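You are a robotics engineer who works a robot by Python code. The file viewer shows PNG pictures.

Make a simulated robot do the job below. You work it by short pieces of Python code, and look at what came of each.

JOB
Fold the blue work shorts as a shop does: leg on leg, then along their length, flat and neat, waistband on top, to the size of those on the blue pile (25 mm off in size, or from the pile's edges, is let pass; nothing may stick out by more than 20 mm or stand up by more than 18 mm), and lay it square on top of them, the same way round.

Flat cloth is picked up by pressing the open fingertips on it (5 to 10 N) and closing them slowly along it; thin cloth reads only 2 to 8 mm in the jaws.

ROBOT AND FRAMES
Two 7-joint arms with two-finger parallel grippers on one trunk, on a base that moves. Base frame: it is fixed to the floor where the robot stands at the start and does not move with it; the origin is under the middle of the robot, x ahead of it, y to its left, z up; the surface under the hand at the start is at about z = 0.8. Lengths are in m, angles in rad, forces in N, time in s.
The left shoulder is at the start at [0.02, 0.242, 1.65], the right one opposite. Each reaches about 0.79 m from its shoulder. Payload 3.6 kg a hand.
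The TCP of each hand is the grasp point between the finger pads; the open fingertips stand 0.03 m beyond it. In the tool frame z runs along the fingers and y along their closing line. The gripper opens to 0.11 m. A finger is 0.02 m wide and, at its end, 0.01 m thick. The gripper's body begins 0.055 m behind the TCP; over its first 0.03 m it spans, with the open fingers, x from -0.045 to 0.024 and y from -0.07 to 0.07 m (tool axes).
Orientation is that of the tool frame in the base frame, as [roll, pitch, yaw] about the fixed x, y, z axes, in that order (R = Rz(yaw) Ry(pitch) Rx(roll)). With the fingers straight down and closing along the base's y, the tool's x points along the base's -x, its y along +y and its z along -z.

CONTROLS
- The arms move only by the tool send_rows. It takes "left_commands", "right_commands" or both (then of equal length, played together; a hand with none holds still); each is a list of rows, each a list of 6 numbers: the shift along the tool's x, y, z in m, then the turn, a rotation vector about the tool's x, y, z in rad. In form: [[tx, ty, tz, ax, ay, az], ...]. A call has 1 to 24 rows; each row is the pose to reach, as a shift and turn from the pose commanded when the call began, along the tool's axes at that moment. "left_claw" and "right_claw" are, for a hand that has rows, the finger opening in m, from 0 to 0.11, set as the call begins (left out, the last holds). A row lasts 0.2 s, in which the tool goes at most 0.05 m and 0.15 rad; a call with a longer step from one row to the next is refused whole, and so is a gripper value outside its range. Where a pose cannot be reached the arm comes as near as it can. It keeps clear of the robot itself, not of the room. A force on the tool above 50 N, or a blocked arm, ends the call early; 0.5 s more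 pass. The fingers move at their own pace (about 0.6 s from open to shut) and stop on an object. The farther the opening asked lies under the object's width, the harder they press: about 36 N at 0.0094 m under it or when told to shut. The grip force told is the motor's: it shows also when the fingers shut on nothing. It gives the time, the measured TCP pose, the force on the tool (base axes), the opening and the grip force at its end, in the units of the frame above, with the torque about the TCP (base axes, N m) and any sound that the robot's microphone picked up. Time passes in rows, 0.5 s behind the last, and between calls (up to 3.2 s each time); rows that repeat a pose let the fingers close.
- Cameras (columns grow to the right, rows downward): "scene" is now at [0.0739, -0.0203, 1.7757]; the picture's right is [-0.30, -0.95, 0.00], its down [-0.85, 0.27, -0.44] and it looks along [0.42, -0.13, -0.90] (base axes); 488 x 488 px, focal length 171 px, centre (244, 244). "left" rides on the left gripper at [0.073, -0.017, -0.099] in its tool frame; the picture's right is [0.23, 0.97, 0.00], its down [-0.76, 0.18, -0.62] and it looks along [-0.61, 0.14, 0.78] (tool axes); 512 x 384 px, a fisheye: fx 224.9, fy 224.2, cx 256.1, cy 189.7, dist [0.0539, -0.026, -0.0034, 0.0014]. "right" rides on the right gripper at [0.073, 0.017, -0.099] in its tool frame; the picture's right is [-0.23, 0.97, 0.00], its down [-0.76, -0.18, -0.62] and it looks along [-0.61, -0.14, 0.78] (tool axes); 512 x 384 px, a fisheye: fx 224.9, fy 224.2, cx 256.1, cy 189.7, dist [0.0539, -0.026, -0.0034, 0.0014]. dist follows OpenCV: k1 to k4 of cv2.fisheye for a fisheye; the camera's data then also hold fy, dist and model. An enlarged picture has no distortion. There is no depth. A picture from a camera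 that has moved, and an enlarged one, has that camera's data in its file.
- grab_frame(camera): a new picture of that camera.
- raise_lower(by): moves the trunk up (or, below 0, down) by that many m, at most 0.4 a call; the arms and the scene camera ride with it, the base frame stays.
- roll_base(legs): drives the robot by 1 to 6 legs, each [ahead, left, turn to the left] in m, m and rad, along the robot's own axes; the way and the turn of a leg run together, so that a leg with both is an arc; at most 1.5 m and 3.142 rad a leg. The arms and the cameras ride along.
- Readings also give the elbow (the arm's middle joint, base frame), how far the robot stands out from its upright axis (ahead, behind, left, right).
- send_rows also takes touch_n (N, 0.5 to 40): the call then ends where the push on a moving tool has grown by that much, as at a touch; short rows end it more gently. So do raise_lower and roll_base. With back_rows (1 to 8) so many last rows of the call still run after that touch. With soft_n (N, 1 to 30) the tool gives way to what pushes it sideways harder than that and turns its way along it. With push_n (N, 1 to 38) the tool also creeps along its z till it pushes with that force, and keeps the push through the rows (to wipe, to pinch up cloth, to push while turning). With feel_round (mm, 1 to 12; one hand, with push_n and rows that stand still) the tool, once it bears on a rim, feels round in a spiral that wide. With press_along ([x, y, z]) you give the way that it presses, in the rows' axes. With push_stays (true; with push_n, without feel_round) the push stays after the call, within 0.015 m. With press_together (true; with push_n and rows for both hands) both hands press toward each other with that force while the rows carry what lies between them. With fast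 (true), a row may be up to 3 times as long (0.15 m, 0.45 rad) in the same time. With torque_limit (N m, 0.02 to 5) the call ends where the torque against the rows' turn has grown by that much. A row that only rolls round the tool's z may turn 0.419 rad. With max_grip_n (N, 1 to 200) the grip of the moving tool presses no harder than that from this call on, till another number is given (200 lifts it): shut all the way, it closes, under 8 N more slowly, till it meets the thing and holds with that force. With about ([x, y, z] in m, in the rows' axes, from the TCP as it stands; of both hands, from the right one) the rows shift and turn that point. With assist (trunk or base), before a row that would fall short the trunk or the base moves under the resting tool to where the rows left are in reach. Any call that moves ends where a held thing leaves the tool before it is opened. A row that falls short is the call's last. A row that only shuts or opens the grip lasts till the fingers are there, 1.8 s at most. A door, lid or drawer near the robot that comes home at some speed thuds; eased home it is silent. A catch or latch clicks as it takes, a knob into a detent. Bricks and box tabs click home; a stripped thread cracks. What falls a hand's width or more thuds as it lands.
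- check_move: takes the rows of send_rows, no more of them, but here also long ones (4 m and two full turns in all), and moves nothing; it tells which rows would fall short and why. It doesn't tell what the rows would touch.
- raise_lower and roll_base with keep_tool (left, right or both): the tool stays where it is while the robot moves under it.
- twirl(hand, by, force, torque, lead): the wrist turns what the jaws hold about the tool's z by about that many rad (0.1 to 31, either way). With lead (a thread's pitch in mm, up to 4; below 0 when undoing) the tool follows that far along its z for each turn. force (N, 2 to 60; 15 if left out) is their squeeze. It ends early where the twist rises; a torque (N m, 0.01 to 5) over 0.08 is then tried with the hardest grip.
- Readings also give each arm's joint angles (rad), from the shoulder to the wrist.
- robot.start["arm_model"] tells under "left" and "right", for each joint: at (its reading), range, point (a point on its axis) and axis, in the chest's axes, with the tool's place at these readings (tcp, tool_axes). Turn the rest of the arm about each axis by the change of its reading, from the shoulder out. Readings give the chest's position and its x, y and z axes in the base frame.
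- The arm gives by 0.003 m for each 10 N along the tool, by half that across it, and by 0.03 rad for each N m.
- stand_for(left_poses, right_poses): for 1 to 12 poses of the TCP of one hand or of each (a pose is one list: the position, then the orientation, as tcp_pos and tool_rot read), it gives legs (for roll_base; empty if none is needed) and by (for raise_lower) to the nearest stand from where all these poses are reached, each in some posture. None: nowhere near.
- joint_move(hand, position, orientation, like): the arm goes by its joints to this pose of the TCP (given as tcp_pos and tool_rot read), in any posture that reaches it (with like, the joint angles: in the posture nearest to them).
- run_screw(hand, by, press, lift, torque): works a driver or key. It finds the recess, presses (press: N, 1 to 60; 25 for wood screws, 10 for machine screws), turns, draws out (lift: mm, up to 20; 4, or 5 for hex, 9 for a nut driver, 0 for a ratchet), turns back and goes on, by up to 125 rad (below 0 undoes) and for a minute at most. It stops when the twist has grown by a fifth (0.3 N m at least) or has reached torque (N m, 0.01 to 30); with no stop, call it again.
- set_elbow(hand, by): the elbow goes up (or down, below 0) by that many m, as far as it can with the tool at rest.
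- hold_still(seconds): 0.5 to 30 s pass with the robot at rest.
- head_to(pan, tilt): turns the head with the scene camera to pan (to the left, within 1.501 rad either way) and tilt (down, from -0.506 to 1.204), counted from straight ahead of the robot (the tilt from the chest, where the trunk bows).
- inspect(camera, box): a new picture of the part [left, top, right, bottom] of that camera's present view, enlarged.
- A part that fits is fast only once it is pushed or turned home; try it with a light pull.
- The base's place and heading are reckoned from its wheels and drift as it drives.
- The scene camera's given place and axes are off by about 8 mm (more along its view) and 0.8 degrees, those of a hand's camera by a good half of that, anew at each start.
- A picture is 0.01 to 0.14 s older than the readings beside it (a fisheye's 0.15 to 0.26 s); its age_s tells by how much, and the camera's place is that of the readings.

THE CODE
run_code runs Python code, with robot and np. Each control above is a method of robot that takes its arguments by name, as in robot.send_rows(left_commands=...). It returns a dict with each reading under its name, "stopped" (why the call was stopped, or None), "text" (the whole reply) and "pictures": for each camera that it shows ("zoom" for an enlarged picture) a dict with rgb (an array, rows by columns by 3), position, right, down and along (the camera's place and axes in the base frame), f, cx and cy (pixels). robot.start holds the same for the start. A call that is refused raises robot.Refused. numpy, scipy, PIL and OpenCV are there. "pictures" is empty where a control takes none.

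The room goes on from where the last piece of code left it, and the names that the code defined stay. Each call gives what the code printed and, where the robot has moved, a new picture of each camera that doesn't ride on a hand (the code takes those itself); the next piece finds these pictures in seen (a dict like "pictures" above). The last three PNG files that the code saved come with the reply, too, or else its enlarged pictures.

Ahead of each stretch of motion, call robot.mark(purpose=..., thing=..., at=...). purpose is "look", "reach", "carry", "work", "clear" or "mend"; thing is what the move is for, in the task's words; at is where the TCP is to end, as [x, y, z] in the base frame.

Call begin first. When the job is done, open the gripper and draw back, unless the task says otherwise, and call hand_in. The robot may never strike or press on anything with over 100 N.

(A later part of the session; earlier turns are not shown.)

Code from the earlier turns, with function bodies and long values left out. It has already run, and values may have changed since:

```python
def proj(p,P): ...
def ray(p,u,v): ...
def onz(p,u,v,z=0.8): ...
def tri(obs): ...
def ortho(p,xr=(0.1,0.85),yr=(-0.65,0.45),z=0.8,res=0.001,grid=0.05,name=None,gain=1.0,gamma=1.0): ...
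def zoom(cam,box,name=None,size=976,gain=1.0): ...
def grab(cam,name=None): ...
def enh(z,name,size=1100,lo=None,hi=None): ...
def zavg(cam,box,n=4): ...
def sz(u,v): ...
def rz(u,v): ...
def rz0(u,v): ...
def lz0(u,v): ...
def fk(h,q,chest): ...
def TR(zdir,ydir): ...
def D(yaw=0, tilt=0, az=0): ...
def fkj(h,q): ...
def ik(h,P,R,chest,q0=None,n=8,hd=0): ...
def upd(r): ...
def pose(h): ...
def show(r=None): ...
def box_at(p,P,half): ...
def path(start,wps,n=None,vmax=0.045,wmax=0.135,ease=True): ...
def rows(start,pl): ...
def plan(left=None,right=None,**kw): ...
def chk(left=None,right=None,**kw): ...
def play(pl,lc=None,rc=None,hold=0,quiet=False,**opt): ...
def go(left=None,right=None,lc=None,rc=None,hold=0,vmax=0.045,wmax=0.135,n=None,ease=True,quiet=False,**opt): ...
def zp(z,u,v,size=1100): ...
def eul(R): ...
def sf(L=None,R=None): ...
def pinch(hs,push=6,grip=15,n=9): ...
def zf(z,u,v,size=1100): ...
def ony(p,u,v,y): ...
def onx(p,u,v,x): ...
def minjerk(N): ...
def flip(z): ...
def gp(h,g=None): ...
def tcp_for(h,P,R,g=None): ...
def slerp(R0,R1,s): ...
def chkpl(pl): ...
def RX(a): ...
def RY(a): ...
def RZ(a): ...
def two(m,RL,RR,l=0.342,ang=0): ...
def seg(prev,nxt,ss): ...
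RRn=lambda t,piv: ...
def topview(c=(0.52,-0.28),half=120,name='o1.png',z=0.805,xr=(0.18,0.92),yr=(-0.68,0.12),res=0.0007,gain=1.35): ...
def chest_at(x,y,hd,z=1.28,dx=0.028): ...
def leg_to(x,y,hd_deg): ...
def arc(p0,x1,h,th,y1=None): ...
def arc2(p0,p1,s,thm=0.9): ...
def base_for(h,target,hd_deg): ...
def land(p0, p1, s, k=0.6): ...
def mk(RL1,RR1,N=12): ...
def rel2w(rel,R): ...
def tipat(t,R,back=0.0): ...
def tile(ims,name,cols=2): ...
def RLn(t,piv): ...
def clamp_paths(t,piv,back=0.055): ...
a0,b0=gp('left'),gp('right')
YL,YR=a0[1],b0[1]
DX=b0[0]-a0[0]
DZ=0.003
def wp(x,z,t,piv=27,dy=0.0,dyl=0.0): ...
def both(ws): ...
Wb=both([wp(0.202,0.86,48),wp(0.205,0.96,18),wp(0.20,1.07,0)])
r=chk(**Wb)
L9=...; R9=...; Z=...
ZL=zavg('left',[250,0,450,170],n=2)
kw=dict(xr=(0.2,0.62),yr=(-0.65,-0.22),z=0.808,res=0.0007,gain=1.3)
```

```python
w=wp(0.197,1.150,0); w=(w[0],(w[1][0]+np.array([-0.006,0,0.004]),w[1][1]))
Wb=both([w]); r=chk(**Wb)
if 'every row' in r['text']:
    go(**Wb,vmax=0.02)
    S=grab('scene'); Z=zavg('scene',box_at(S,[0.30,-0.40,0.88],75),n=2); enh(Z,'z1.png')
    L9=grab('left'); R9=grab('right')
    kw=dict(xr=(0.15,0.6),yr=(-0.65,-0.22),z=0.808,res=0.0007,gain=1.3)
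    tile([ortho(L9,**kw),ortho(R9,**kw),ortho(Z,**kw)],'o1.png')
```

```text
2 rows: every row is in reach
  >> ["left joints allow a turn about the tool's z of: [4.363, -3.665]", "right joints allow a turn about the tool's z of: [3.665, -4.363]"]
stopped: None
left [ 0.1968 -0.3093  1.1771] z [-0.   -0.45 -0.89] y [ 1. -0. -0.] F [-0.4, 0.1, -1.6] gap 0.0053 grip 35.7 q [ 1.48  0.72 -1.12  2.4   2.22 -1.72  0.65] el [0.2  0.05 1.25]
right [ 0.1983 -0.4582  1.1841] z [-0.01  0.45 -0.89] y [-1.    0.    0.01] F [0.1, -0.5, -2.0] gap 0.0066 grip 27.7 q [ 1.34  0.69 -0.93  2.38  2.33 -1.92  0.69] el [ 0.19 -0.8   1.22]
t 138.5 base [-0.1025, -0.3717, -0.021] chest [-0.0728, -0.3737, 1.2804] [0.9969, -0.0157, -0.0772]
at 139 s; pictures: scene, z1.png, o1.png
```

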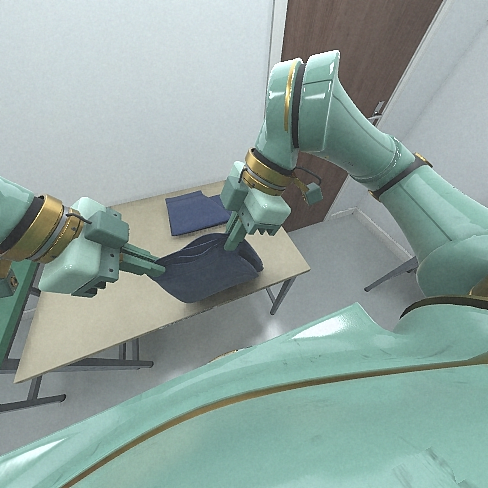

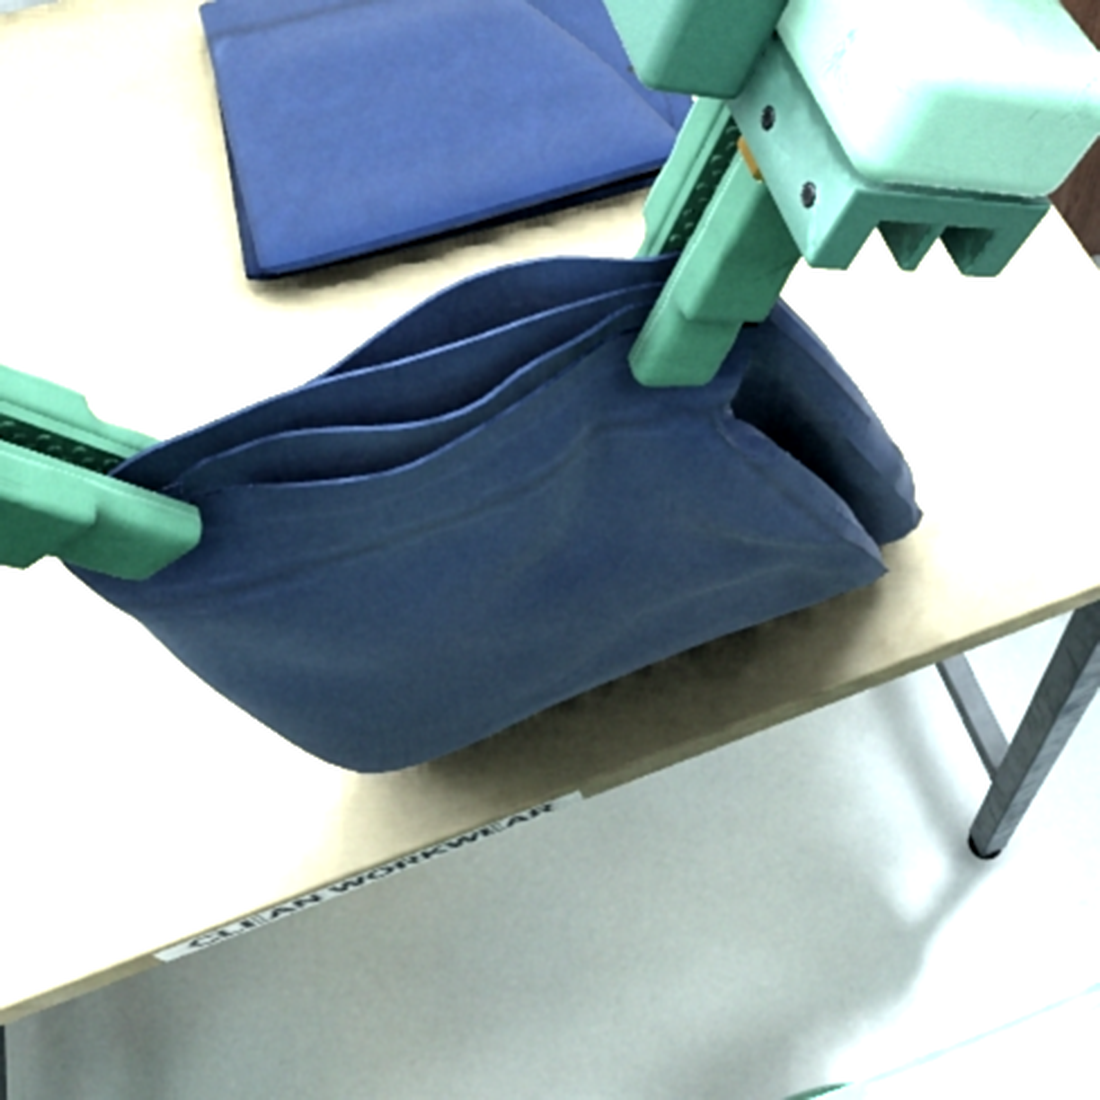

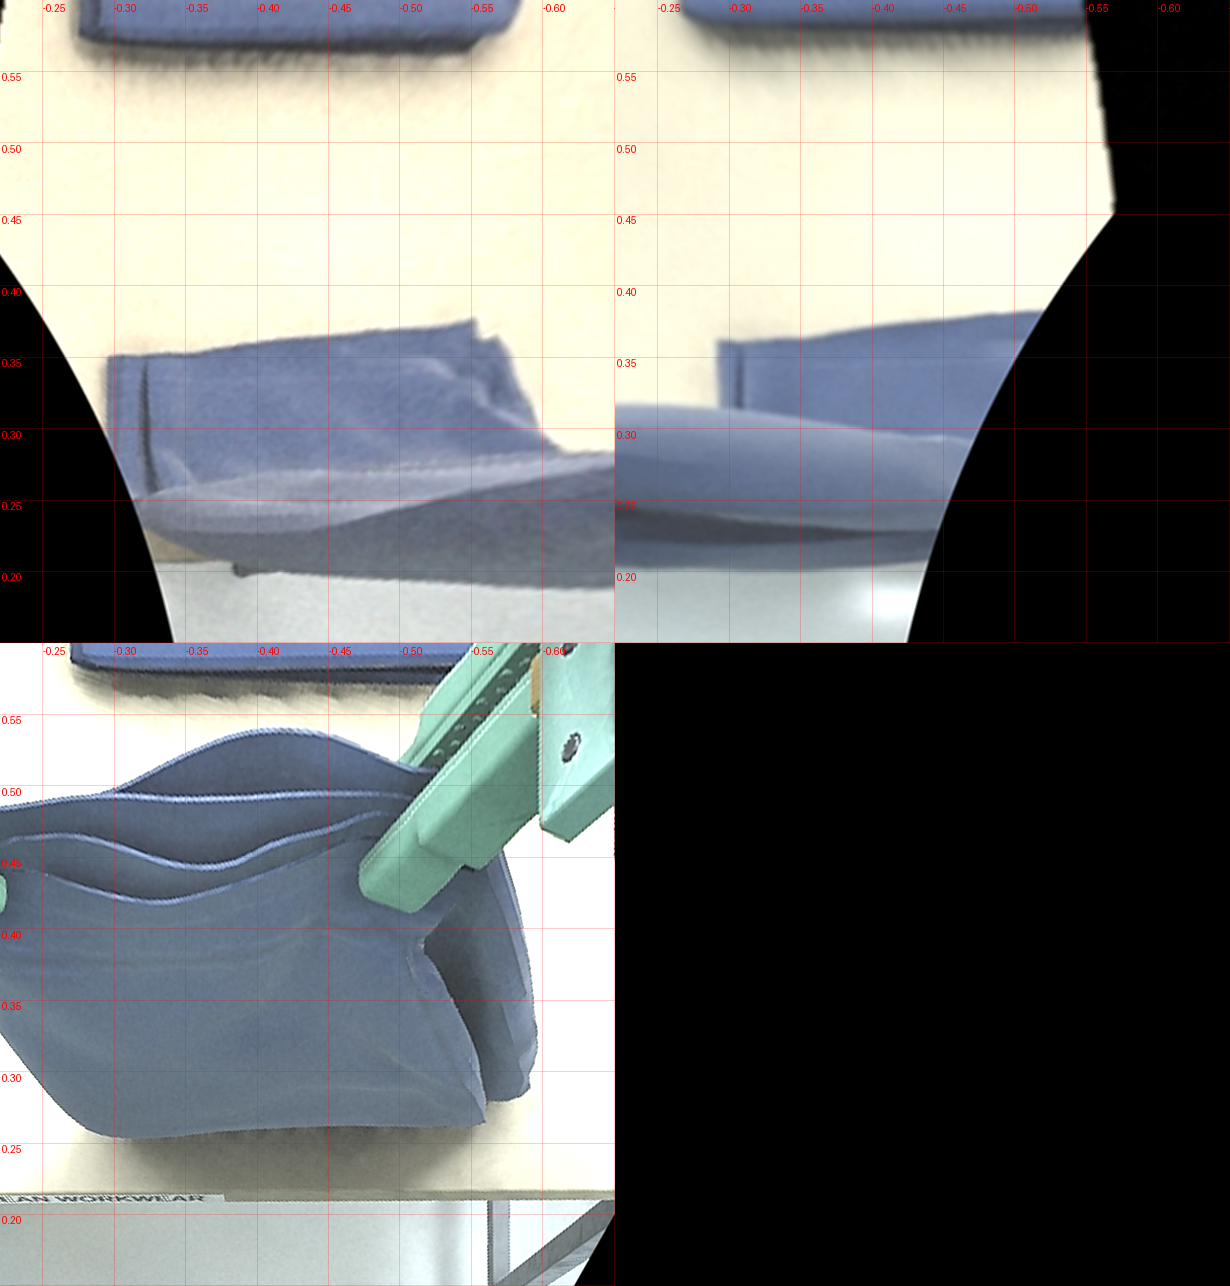

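```python
off=b0-a0; off[2]=0.003
def wq(x,y,z,t,ang,piv=27):
    Q=RZ(ang); a=np.array([x,y,z]); return tcp_for('left',a,Q@RLn(t,piv)),tcp_for('right',a+Q@off,Q@RRn(t,piv))
Wb=both([wq(0.212,-0.322,1.06,-3,1),wq(0.295,-0.315,0.965,-12,4),wq(0.368,-0.309,0.875,-20,5),wq(0.384,-0.307,0.838,-22,5)])
r=chk(**Wb)
if 'every row' in r['text']:
    robot.mark(purpose='work',thing='blue work shorts: fold along their length, waistband on top',at=[float(v) for v in Wb['right'][-1][0]])
    go(**Wb,vmax=0.022)
    S=grab('scene'); Z=zavg('scene',box_at(S,[0.30,-0.42,0.82],70),n=2); enh(Z,'z1.png')
    L9=grab('left','l.png'); R9=grab('right','r.png')
```

```text
10 rows: every row is in reach
  >> ["left joints allow a turn about the tool's z of: [2.618, -3.84]", "right joints allow a turn about the tool's z of: [0.0, 0.0]"]
stopped: None
left [ 0.3925 -0.2936  0.8623] z [-0.29 -0.48 -0.83] y [ 0.92  0.08 -0.37] F [-0.2, -0.3, -1.8] gap 0.0053 grip 36.1 q [ 0.99  0.29 -1.13  0.92  2.05 -1.65 -0.45] el [ 0.2  -0.07  1.1 ]
right [ 0.4123 -0.439   0.8671] z [-0.37  0.42 -0.83] y [-0.92 -0.09  0.37] F [-0.1, -0.9, -0.2] gap 0.0066 grip 28.1 q [ 1.15 -0.09 -0.91  0.22  1.9  -1.84 -0.84] el [ 0.22 -0.57  1.14]
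t 144.2 base [-0.1025, -0.3717, -0.021] chest [-0.0724, -0.3737, 1.2775] [0.9968, -0.0157, -0.0787]
at 144 s; pictures: scene, z1.png, l.png, r.png
```

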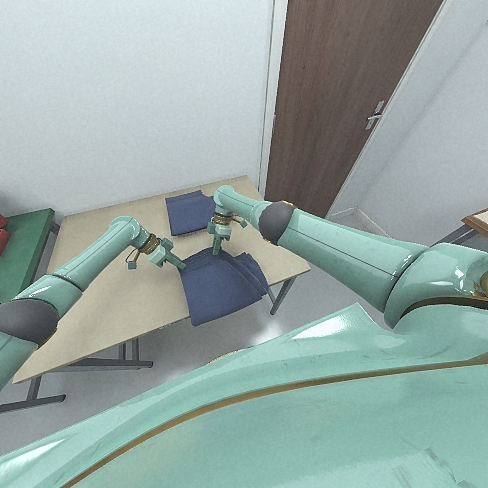

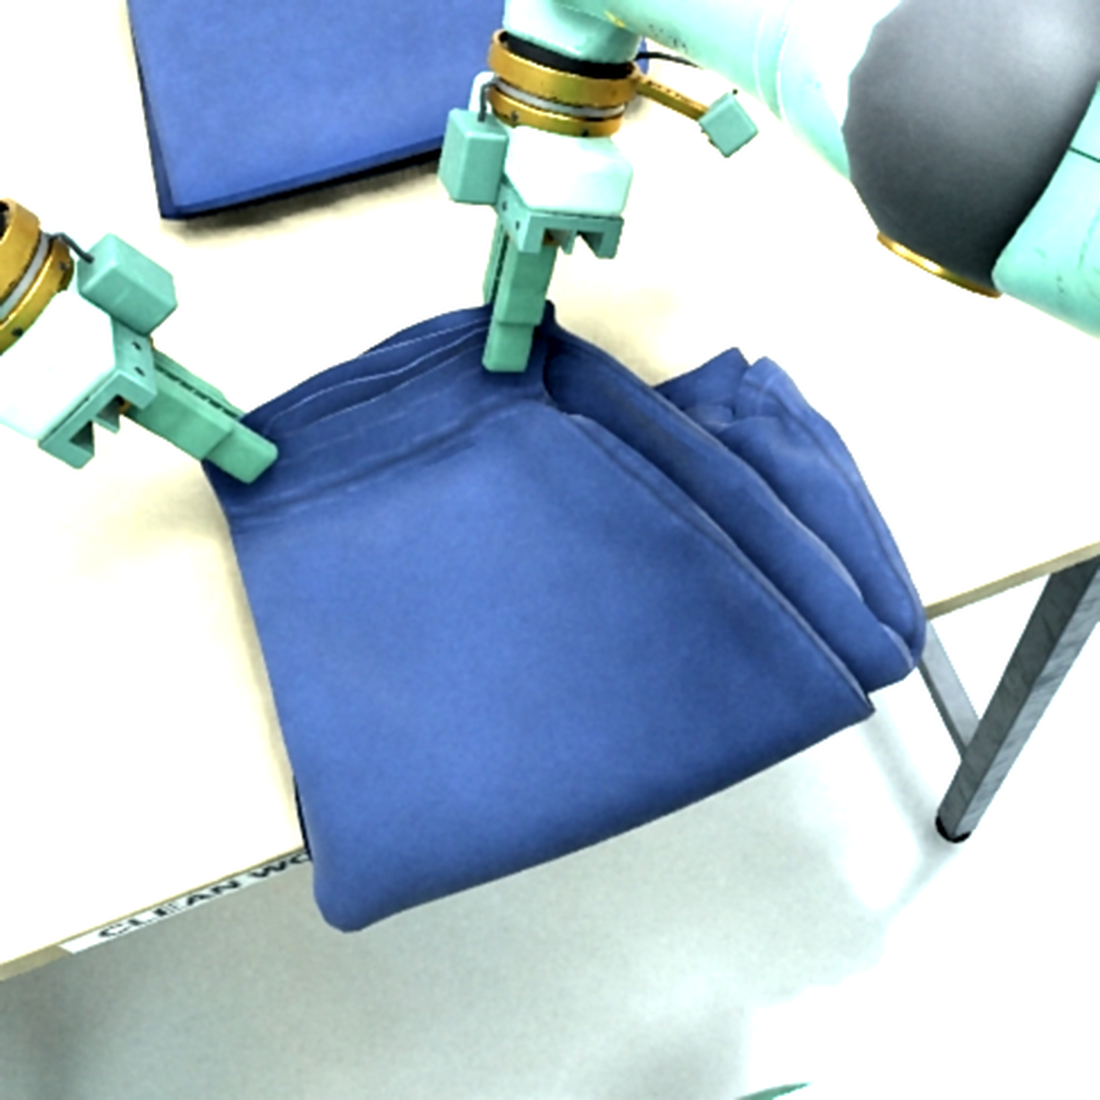

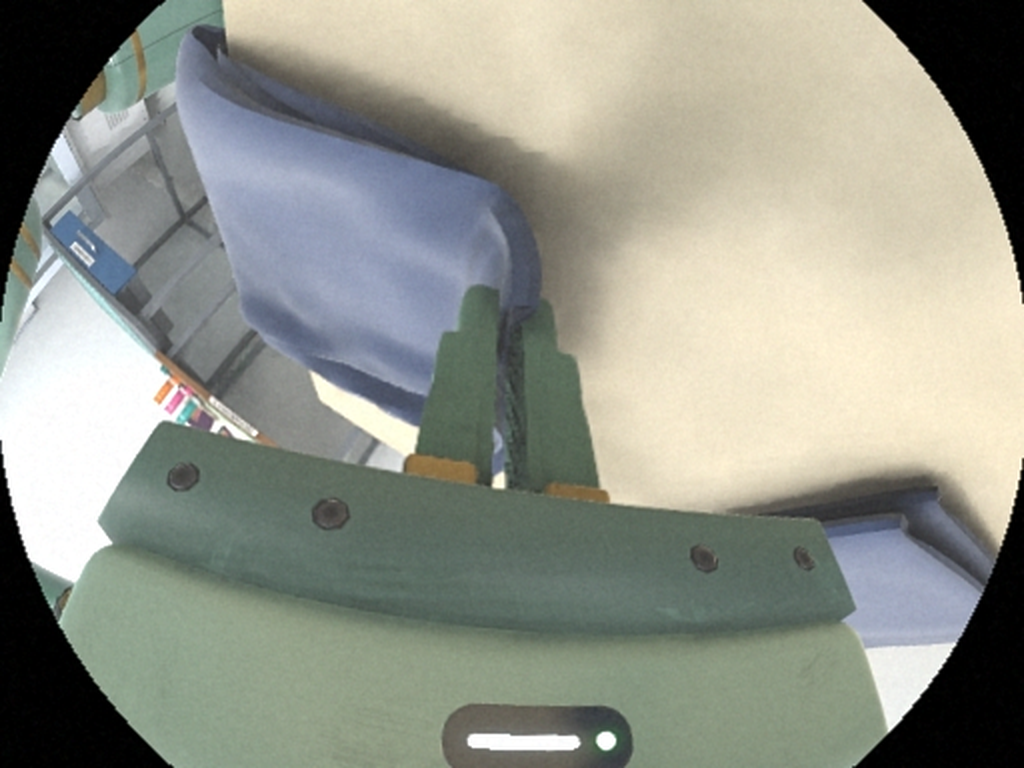

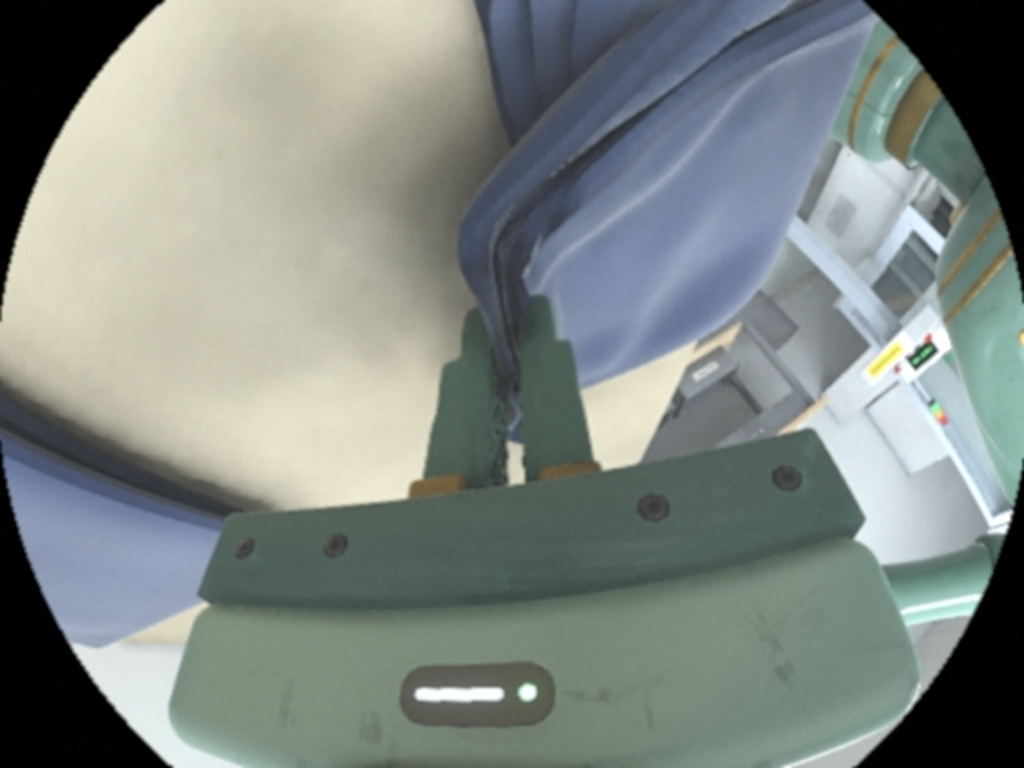

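```python
Z=zavg('scene',box_at(S,[0.42,-0.42,0.82],95),n=2)
ortho(Z,xr=(0.12,0.88),yr=(-0.64,-0.2),z=0.82,res=0.0006,gain=1.3,name='o1.png')
ZL=zavg('left',[70,0,290,170],n=2); enh(flip(ZL),'z2.png',1100)
```

```text
at 144 s; pictures: o1.png, z2.png
```

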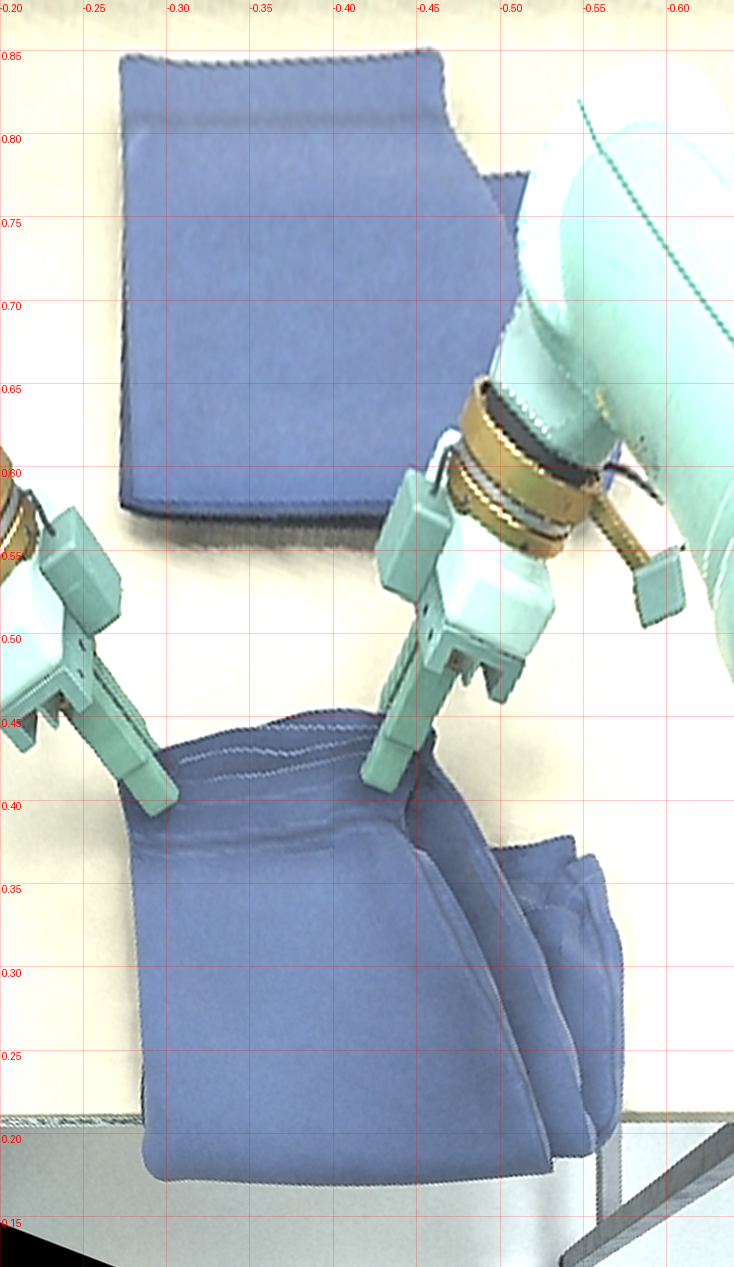

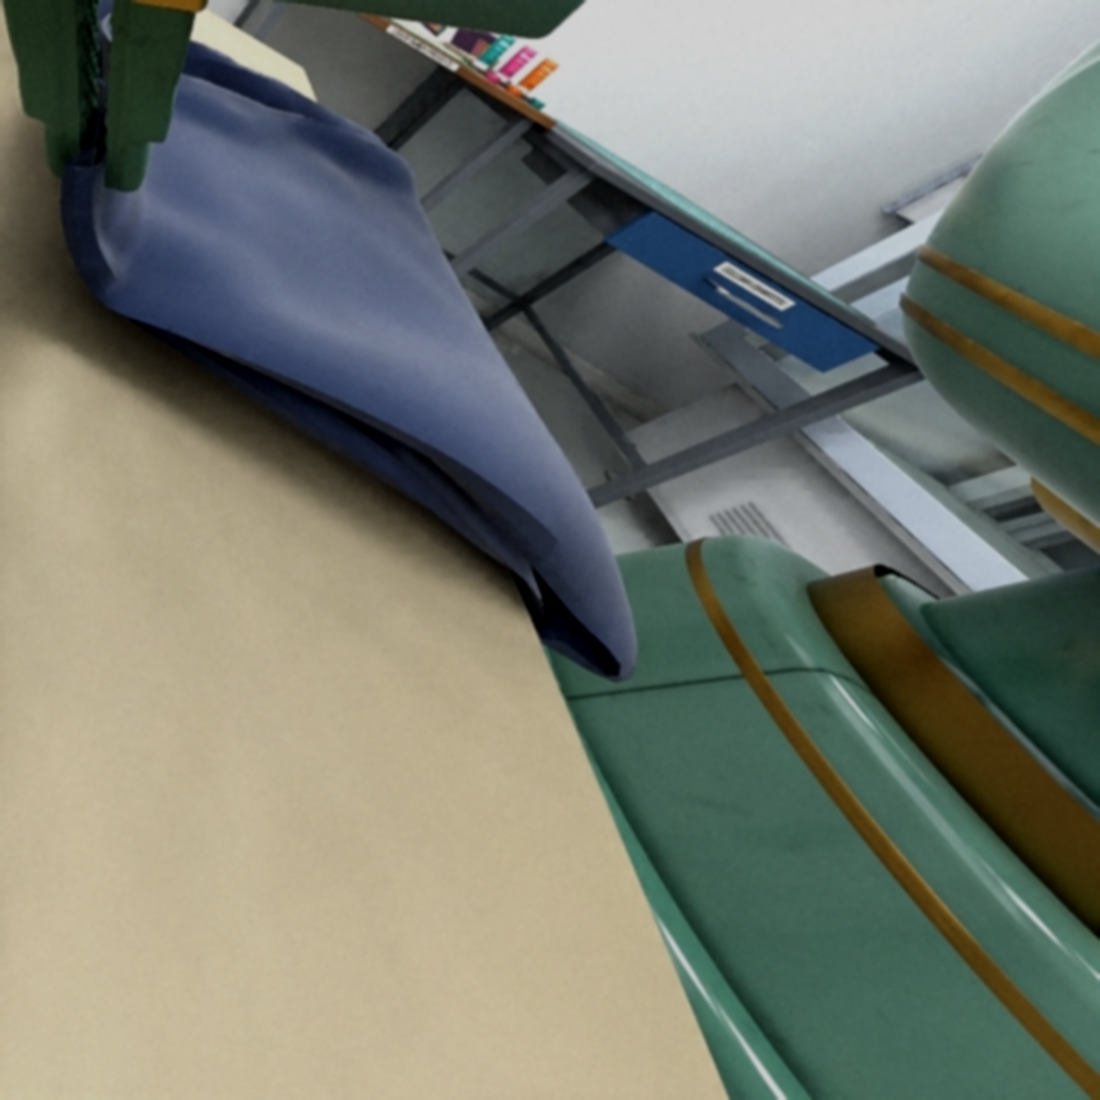

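```python
pL,RL=pose('left'); pR,RR=pose('right')
pL1=pL+np.array([0.009,-0.002,-0.002]); pR1=pR+np.array([0.0,-0.002,-0.002])
RR1=RZ(5)@RRn(-17,27); pR1=tcp_for('right',gp('right')+np.array([0.003,-0.002,-0.003]),RR1)[0]
r=go(left=[(pL1,RL)],right=[(pR1,RR1)],n=2,quiet=True)
robot.mark(purpose='clear',thing='waistband of the blue work shorts',at=[0.40,-0.52,0.95])
r=play({h:[pose(h)]*2 for h in ['left','right']},lc=0.03,rc=0.03,quiet=True)
pL,RL=pose('left'); pR,RR=pose('right')
WL=[(pL+np.array([0.014,0.008,0.035]),RZ(5)@RLn(-12,27)),(pL+np.array([0.0,0.05,0.075]),RLn(5,27)),tipat([0.30,-0.19,0.90],RLn(25,27))]
WR=[(pR+np.array([0.014,-0.008,0.035]),RZ(5)@RRn(-10,27)),(pR+np.array([0.0,-0.06,0.075]),RRn(5,27)),tipat([0.30,-0.64,0.90],RRn(25,27))]
r=chk(left=WL,right=WR)
if 'every row' in r['text']:
    go(left=WL,right=WR,vmax=0.03)
    S=grab('scene'); Z=zavg('scene',box_at(S,[0.30,-0.42,0.82],62),n=2); enh(Z,'z1.png')
    L9=grab('left','l.png'); R9=grab('right','r.png')
```

```text
>> ["left joints allow a turn about the tool's z of: [2.443, -3.665]", "right joints allow a turn about the tool's z of: [3.665, -2.269]"]
  >> ["left joints allow a turn about the tool's z of: [2.443, -3.665]", "right joints allow a turn about the tool's z of: [3.665, -2.269]"]
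10 rows: every row is in reach
  >> ["left joints allow a turn about the tool's z of: [2.793, -3.665]", "right joints allow a turn about the tool's z of: [3.84, -2.094]"]
stopped: None
left [ 0.29  -0.176  0.924] z [ 0.38 -0.46 -0.81] y [0.91 0.   0.42] F [-0.9, 1.1, -1.5] gap 0.0301 grip 0.1 q [ 0.5   1.09 -0.97  2.16  1.1  -0.95 -0.42] el [0.04 0.13 1.13]
right [ 0.288  -0.6525  0.9239] z [ 0.38  0.46 -0.81] y [-0.91  0.01 -0.42] F [0.2, 0.0, -0.2] gap 0.0304 grip 0.1 q [ 0.19  1.15 -0.56  2.06  1.41 -0.94 -0.84] el [-0.02 -0.89  1.14]
t 150.7 base [-0.1025, -0.3717, -0.021] chest [-0.0726, -0.3737, 1.2775] [0.9968, -0.0157, -0.0786]
at 151 s; pictures: scene, z1.png, l.png, r.png
```

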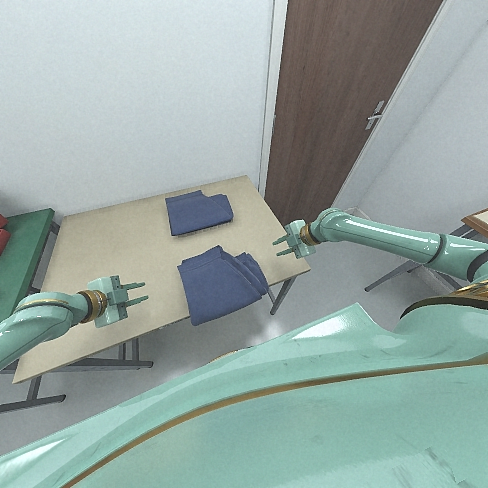

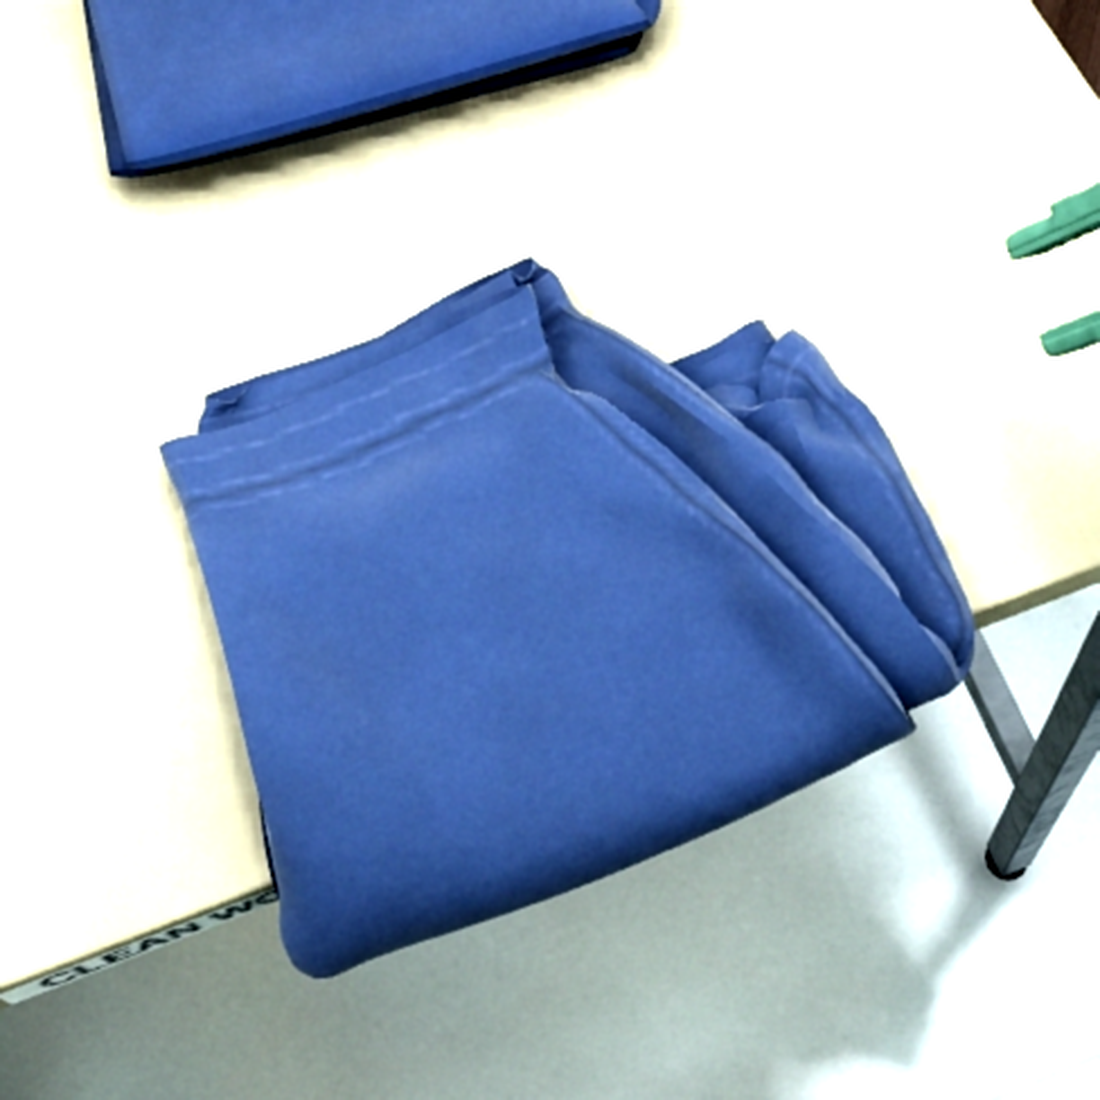

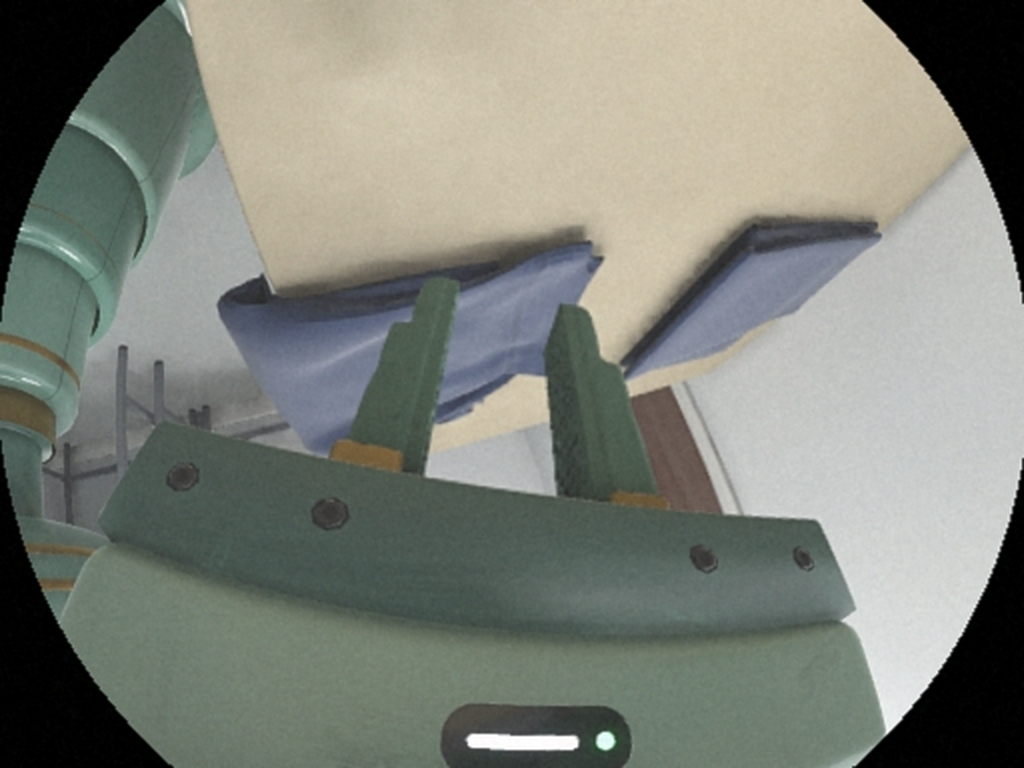

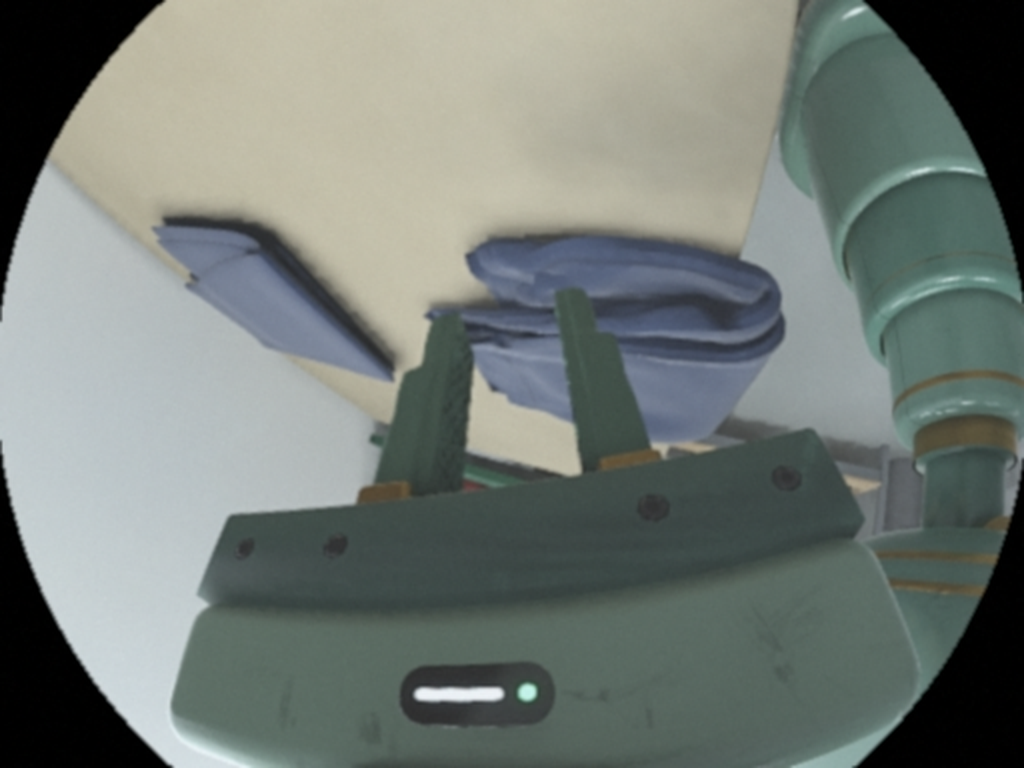

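```python
Z=zavg('scene',box_at(S,[0.42,-0.42,0.82],95),n=2)
ortho(Z,xr=(0.12,0.88),yr=(-0.64,-0.2),z=0.82,res=0.0006,gain=1.3,name='o1.png')
ZR=zavg('right',[200,80,410,240],n=3); enh(flip(ZR),'z2.png',1300)
ZL=zavg('left',[95,90,315,240],n=3); enh(flip(ZL),'z3.png',1300)
ZS=zavg('scene',box_at(S,[0.30,-0.42,0.82],62),n=2)
```

```text
at 151 s; pictures: o1.png, z2.png, z3.png
```

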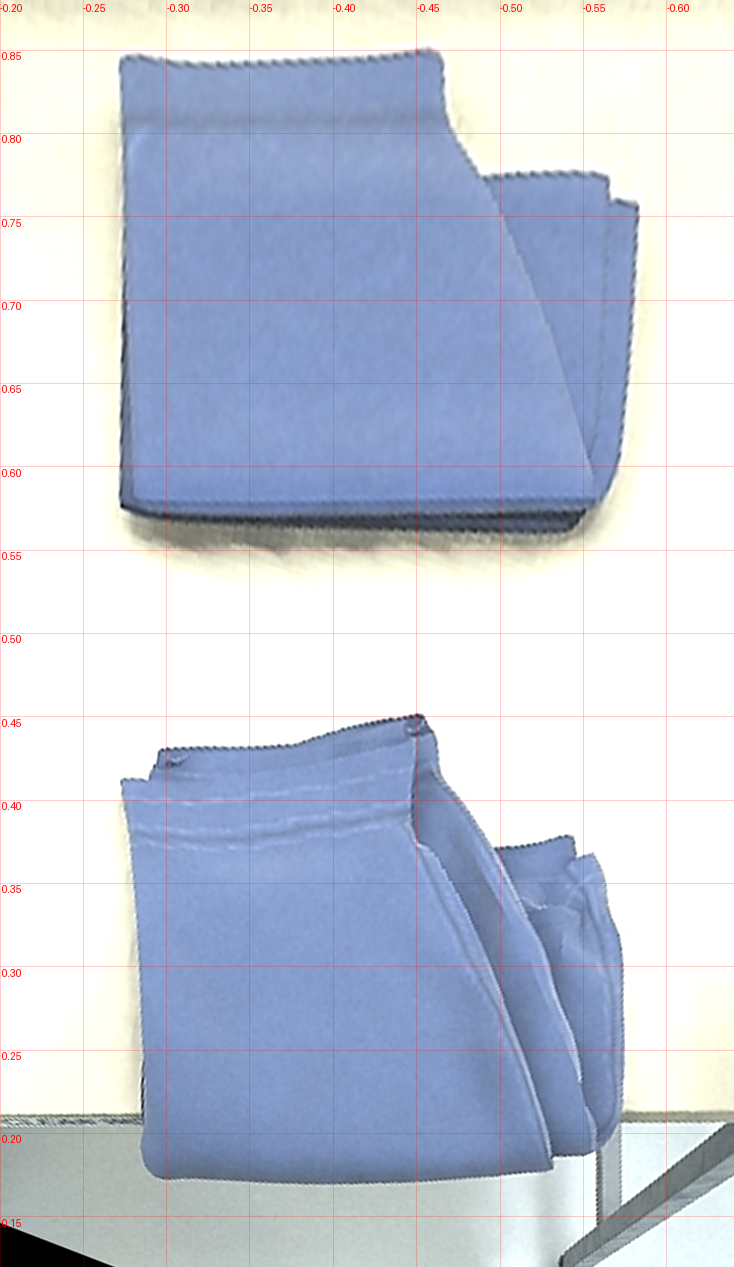

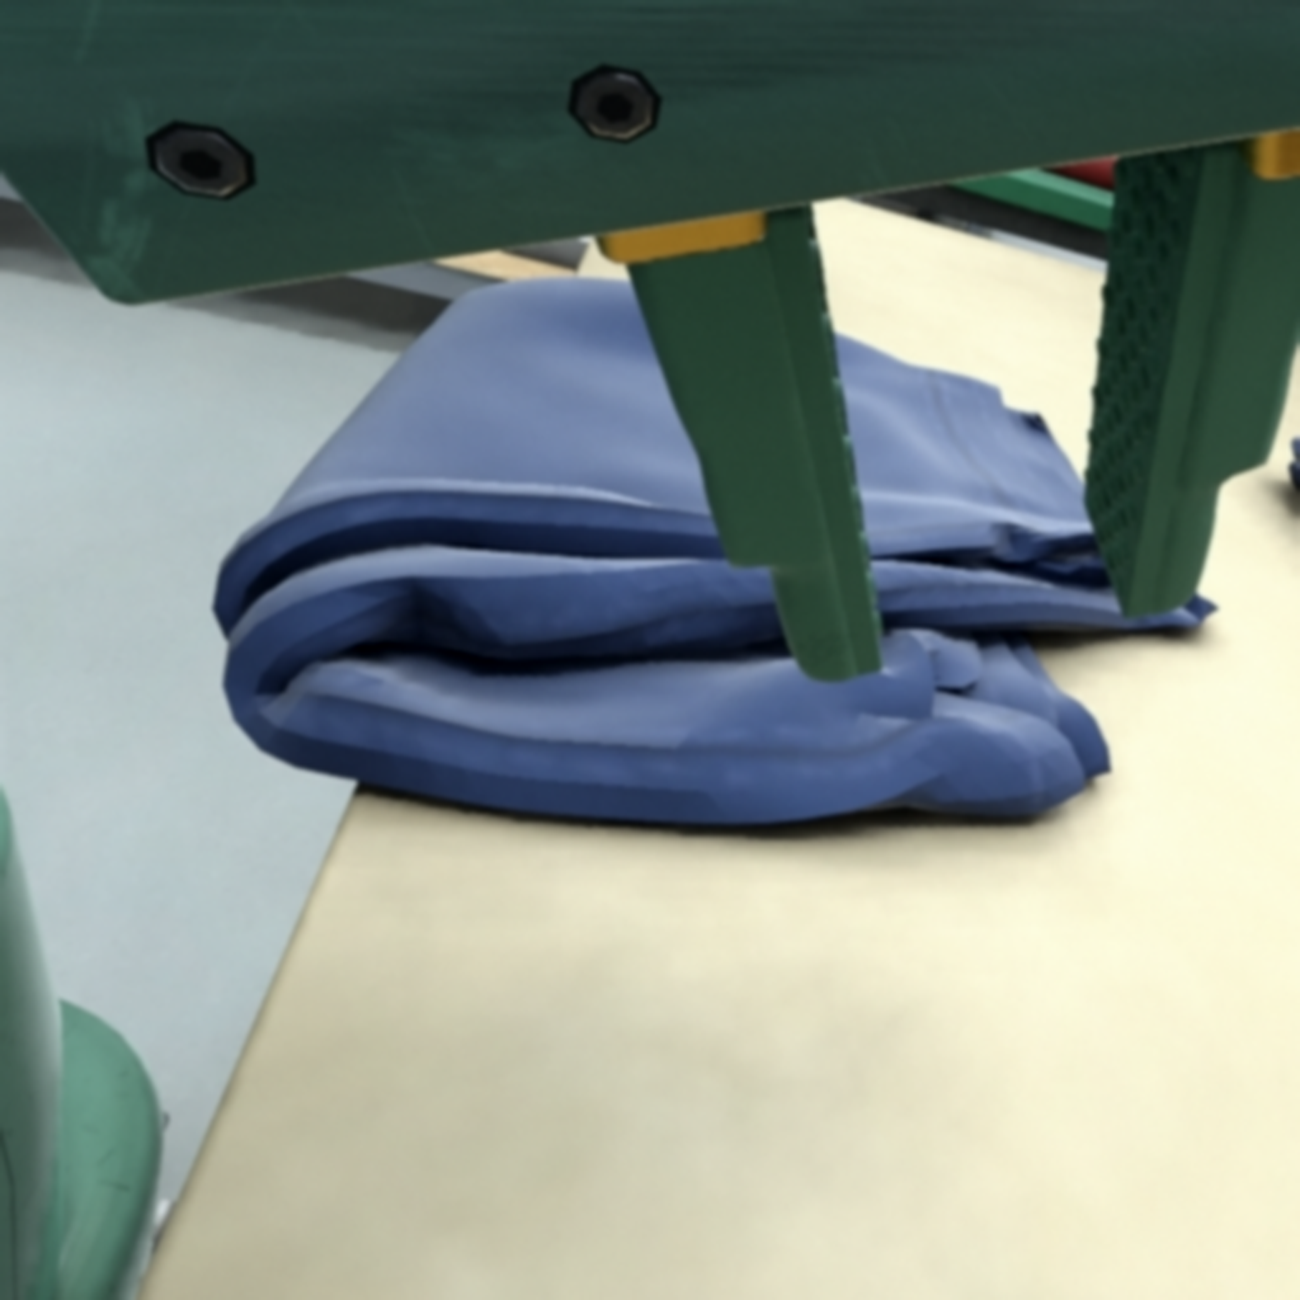

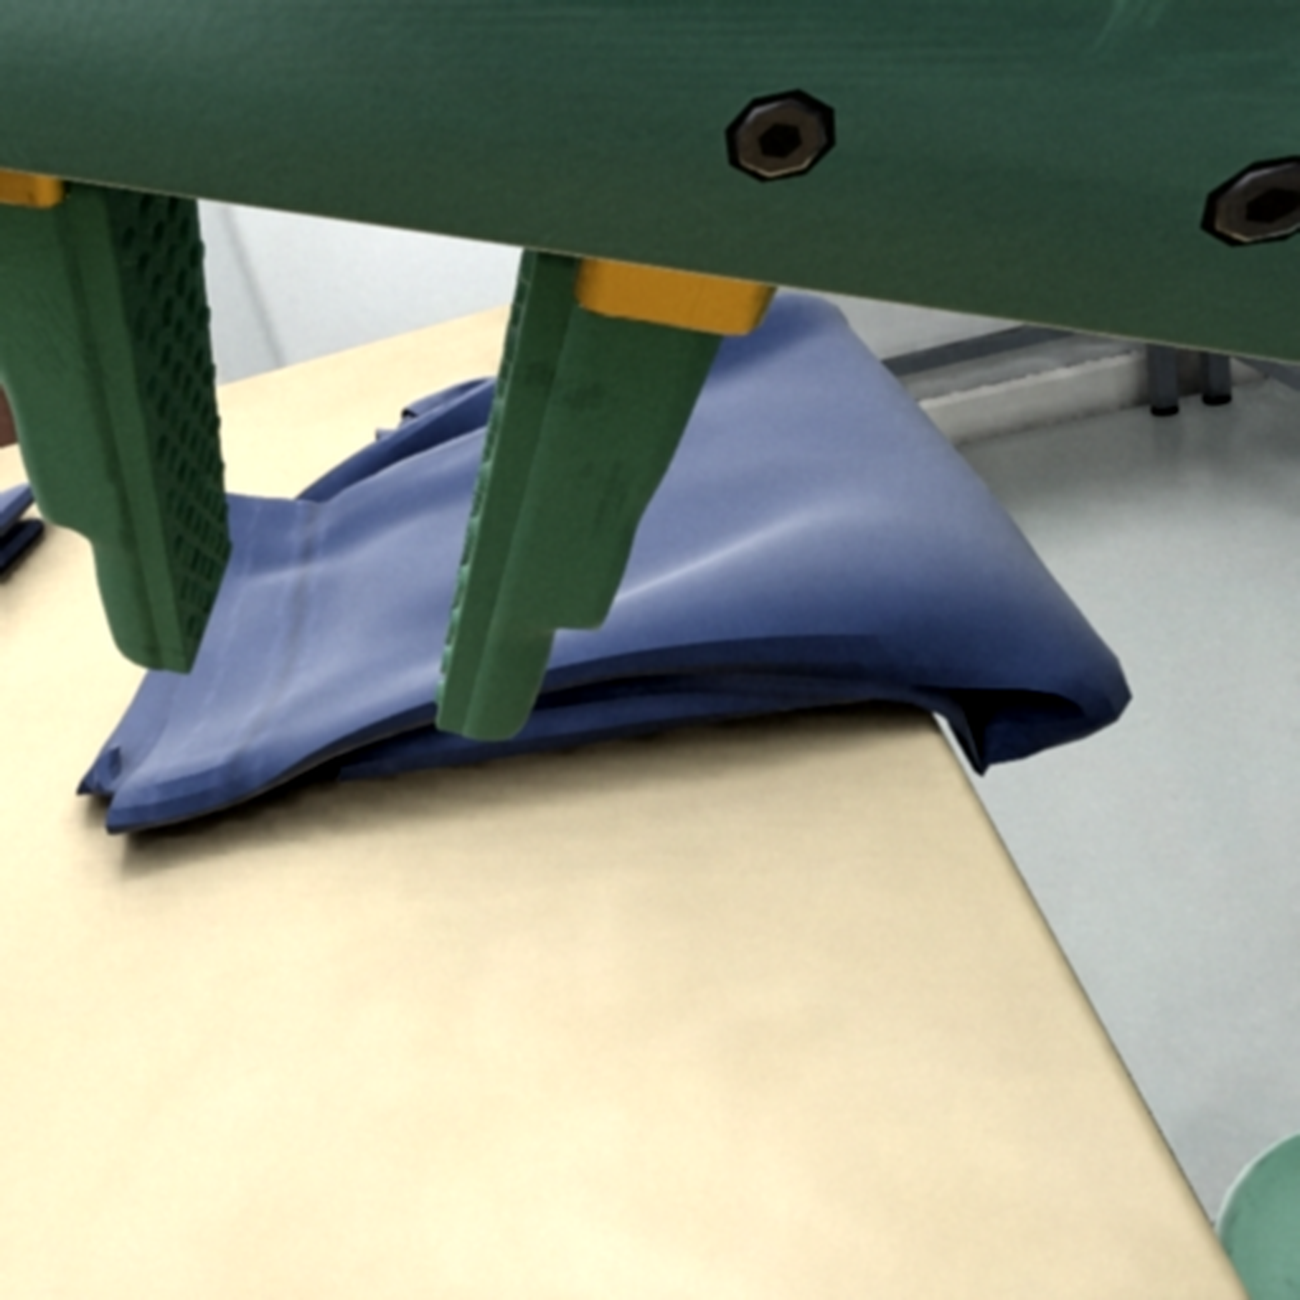

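```python
def zf2(z,u,v,size):
    k=z['rgb'].shape[1]/size; return (z,z['rgb'].shape[1]-u*k,z['rgb'].shape[0]-v*k)
print(ZR['rgb'].shape,ZR['position'],ZL['position'])
print('R top corner',tri([zf2(ZR,214,607,1300),zp(ZS,915,725)]))
print('R hem low',tri([zf2(ZR,1110,770,1300),zp(ZS,762,321)]))
print('R waist tip',tri([zf2(ZR,1217,607,1300),zp(ZS,531,259)]))
print('R waist notch',tri([zf2(ZR,997,525,1300),zp(ZS,553,375)]))
print('L waist',tri([zf2(ZL,110,820,1300),zp(ZS,161,446)]))
print('L waist in',tri([zf2(ZL,78,793,1300),zp(ZS,207,397)]))
print('L fold',tri([zf2(ZL,1131,695,1300),zp(ZS,318,977)]))
for u,v,y in [(380,485,-0.51),(550,490,-0.495),(700,510,-0.48),(420,547,-0.54),(620,562,-0.525),(350,660,-0.55),(600,745,-0.562),(600,800,-0.572),(900,632,-0.52),(1000,700,-0.555)]:
    print((u,v),ony(*zf2(ZR,u,v,1300),y).round(3))
print('table edge',onx(*zf2(ZR,300,920,1300),0.213).round(3),onz(*zf2(ZR,300,920,1300),0.8).round(3))
for u,v,y in [(800,637,-0.29),(600,655,-0.29),(985,772,-0.285),(830,515,-0.34)]:
    print((u,v),ony(*zf2(ZL,u,v,1300),y).round(3))
```

```text
(512, 512, 3) [ 0.2489 -0.7629  0.9658] [ 0.2512 -0.0665  0.9667]
R top corner (array([ 0.18111177, -0.53385115,  0.81192369]), [0.0001, 0.0001])
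R hem low (array([ 0.38254122, -0.54653912,  0.81195195]), [0.0005, 0.0005])
R waist tip (array([ 0.45250983, -0.45428915,  0.8177807 ]), [0.0007, 0.0007])
R waist notch (array([ 0.37449351, -0.44402593,  0.82849618]), [0.0037, 0.0037])
L waist (array([ 0.40811297, -0.27406922,  0.81783698]), [0.0039, 0.0039])
L waist in (array([ 0.43002977, -0.29611421,  0.81239121]), [0.0036, 0.0036])
L fold (array([ 0.17460097, -0.28924978,  0.80104122]), [0.004, 0.004])
(380, 485) [ 0.203 -0.51   0.834]
(550, 490) [ 0.238 -0.495  0.833]
(700, 510) [ 0.275 -0.48   0.829]
(420, 547) [ 0.218 -0.54   0.837]
(620, 562) [ 0.257 -0.525  0.834]
(350, 660) [ 0.21  -0.55   0.815]
(600, 745) [ 0.26  -0.562  0.812]
(600, 800) [ 0.263 -0.572  0.806]
(900, 632) [ 0.327 -0.52   0.825]
(1000, 700) [ 0.344 -0.555  0.833]
table edge [ 0.213 -0.572  0.77 ] [ 0.219 -0.602  0.8  ]
(800, 637) [ 0.231 -0.29   0.826]
(600, 655) [ 0.274 -0.29   0.83 ]
(985, 772) [ 0.201 -0.285  0.788]
(830, 515) [ 0.214 -0.34   0.829]
at 151 s; pictures: none, as the robot has not moved
```

```python
RLc,RRc=RLn(64,30),RRn(64,24)
tL=np.array([0.2045,-0.340,0.808]); tR=np.array([0.2105,-0.503,0.810])
def appr(h,tp,R,via,back=0.07):
    zh=R[:,2].copy(); zh[2]=0; zh/=np.linalg.norm(zh); pre=tp-zh*back
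    return [tipat(via,slerp(pose(h)[1],R,0.6)),tipat(pre,R),tipat(tp,R)]
C={'left':appr('left',tL,RLc,[0.175,-0.25,0.875]),'right':appr('right',tR,RRc,[0.18,-0.585,0.875])}
chk(left=C['left'],right=C['right'])
chk(left=C['left']+[tipat(tL+[0.07,0,0.1],RLn(55,30)),tipat(tL+[0.22,0,0.30],RLn(42,30))],right=C['right']+[tipat(tR+[0.07,0,0.1],RRn(55,24)),tipat(tR+[0.22,0,0.30],RRn(42,24))])
print(sf(L=[tipat([0.81,-0.33,1.07],RLn(45,30)),tipat([0.607,-0.33,0.85],RLc)],R=[tipat([0.81,-0.49,1.07],RRn(45,24)),tipat([0.607,-0.49,0.85],RRc)]))
```

```text
9 rows: every row is in reach
19 rows: every row is in reach
([[0.225, 0.0, 0.0]], -0.1)
at 151 s; pictures: scene
```

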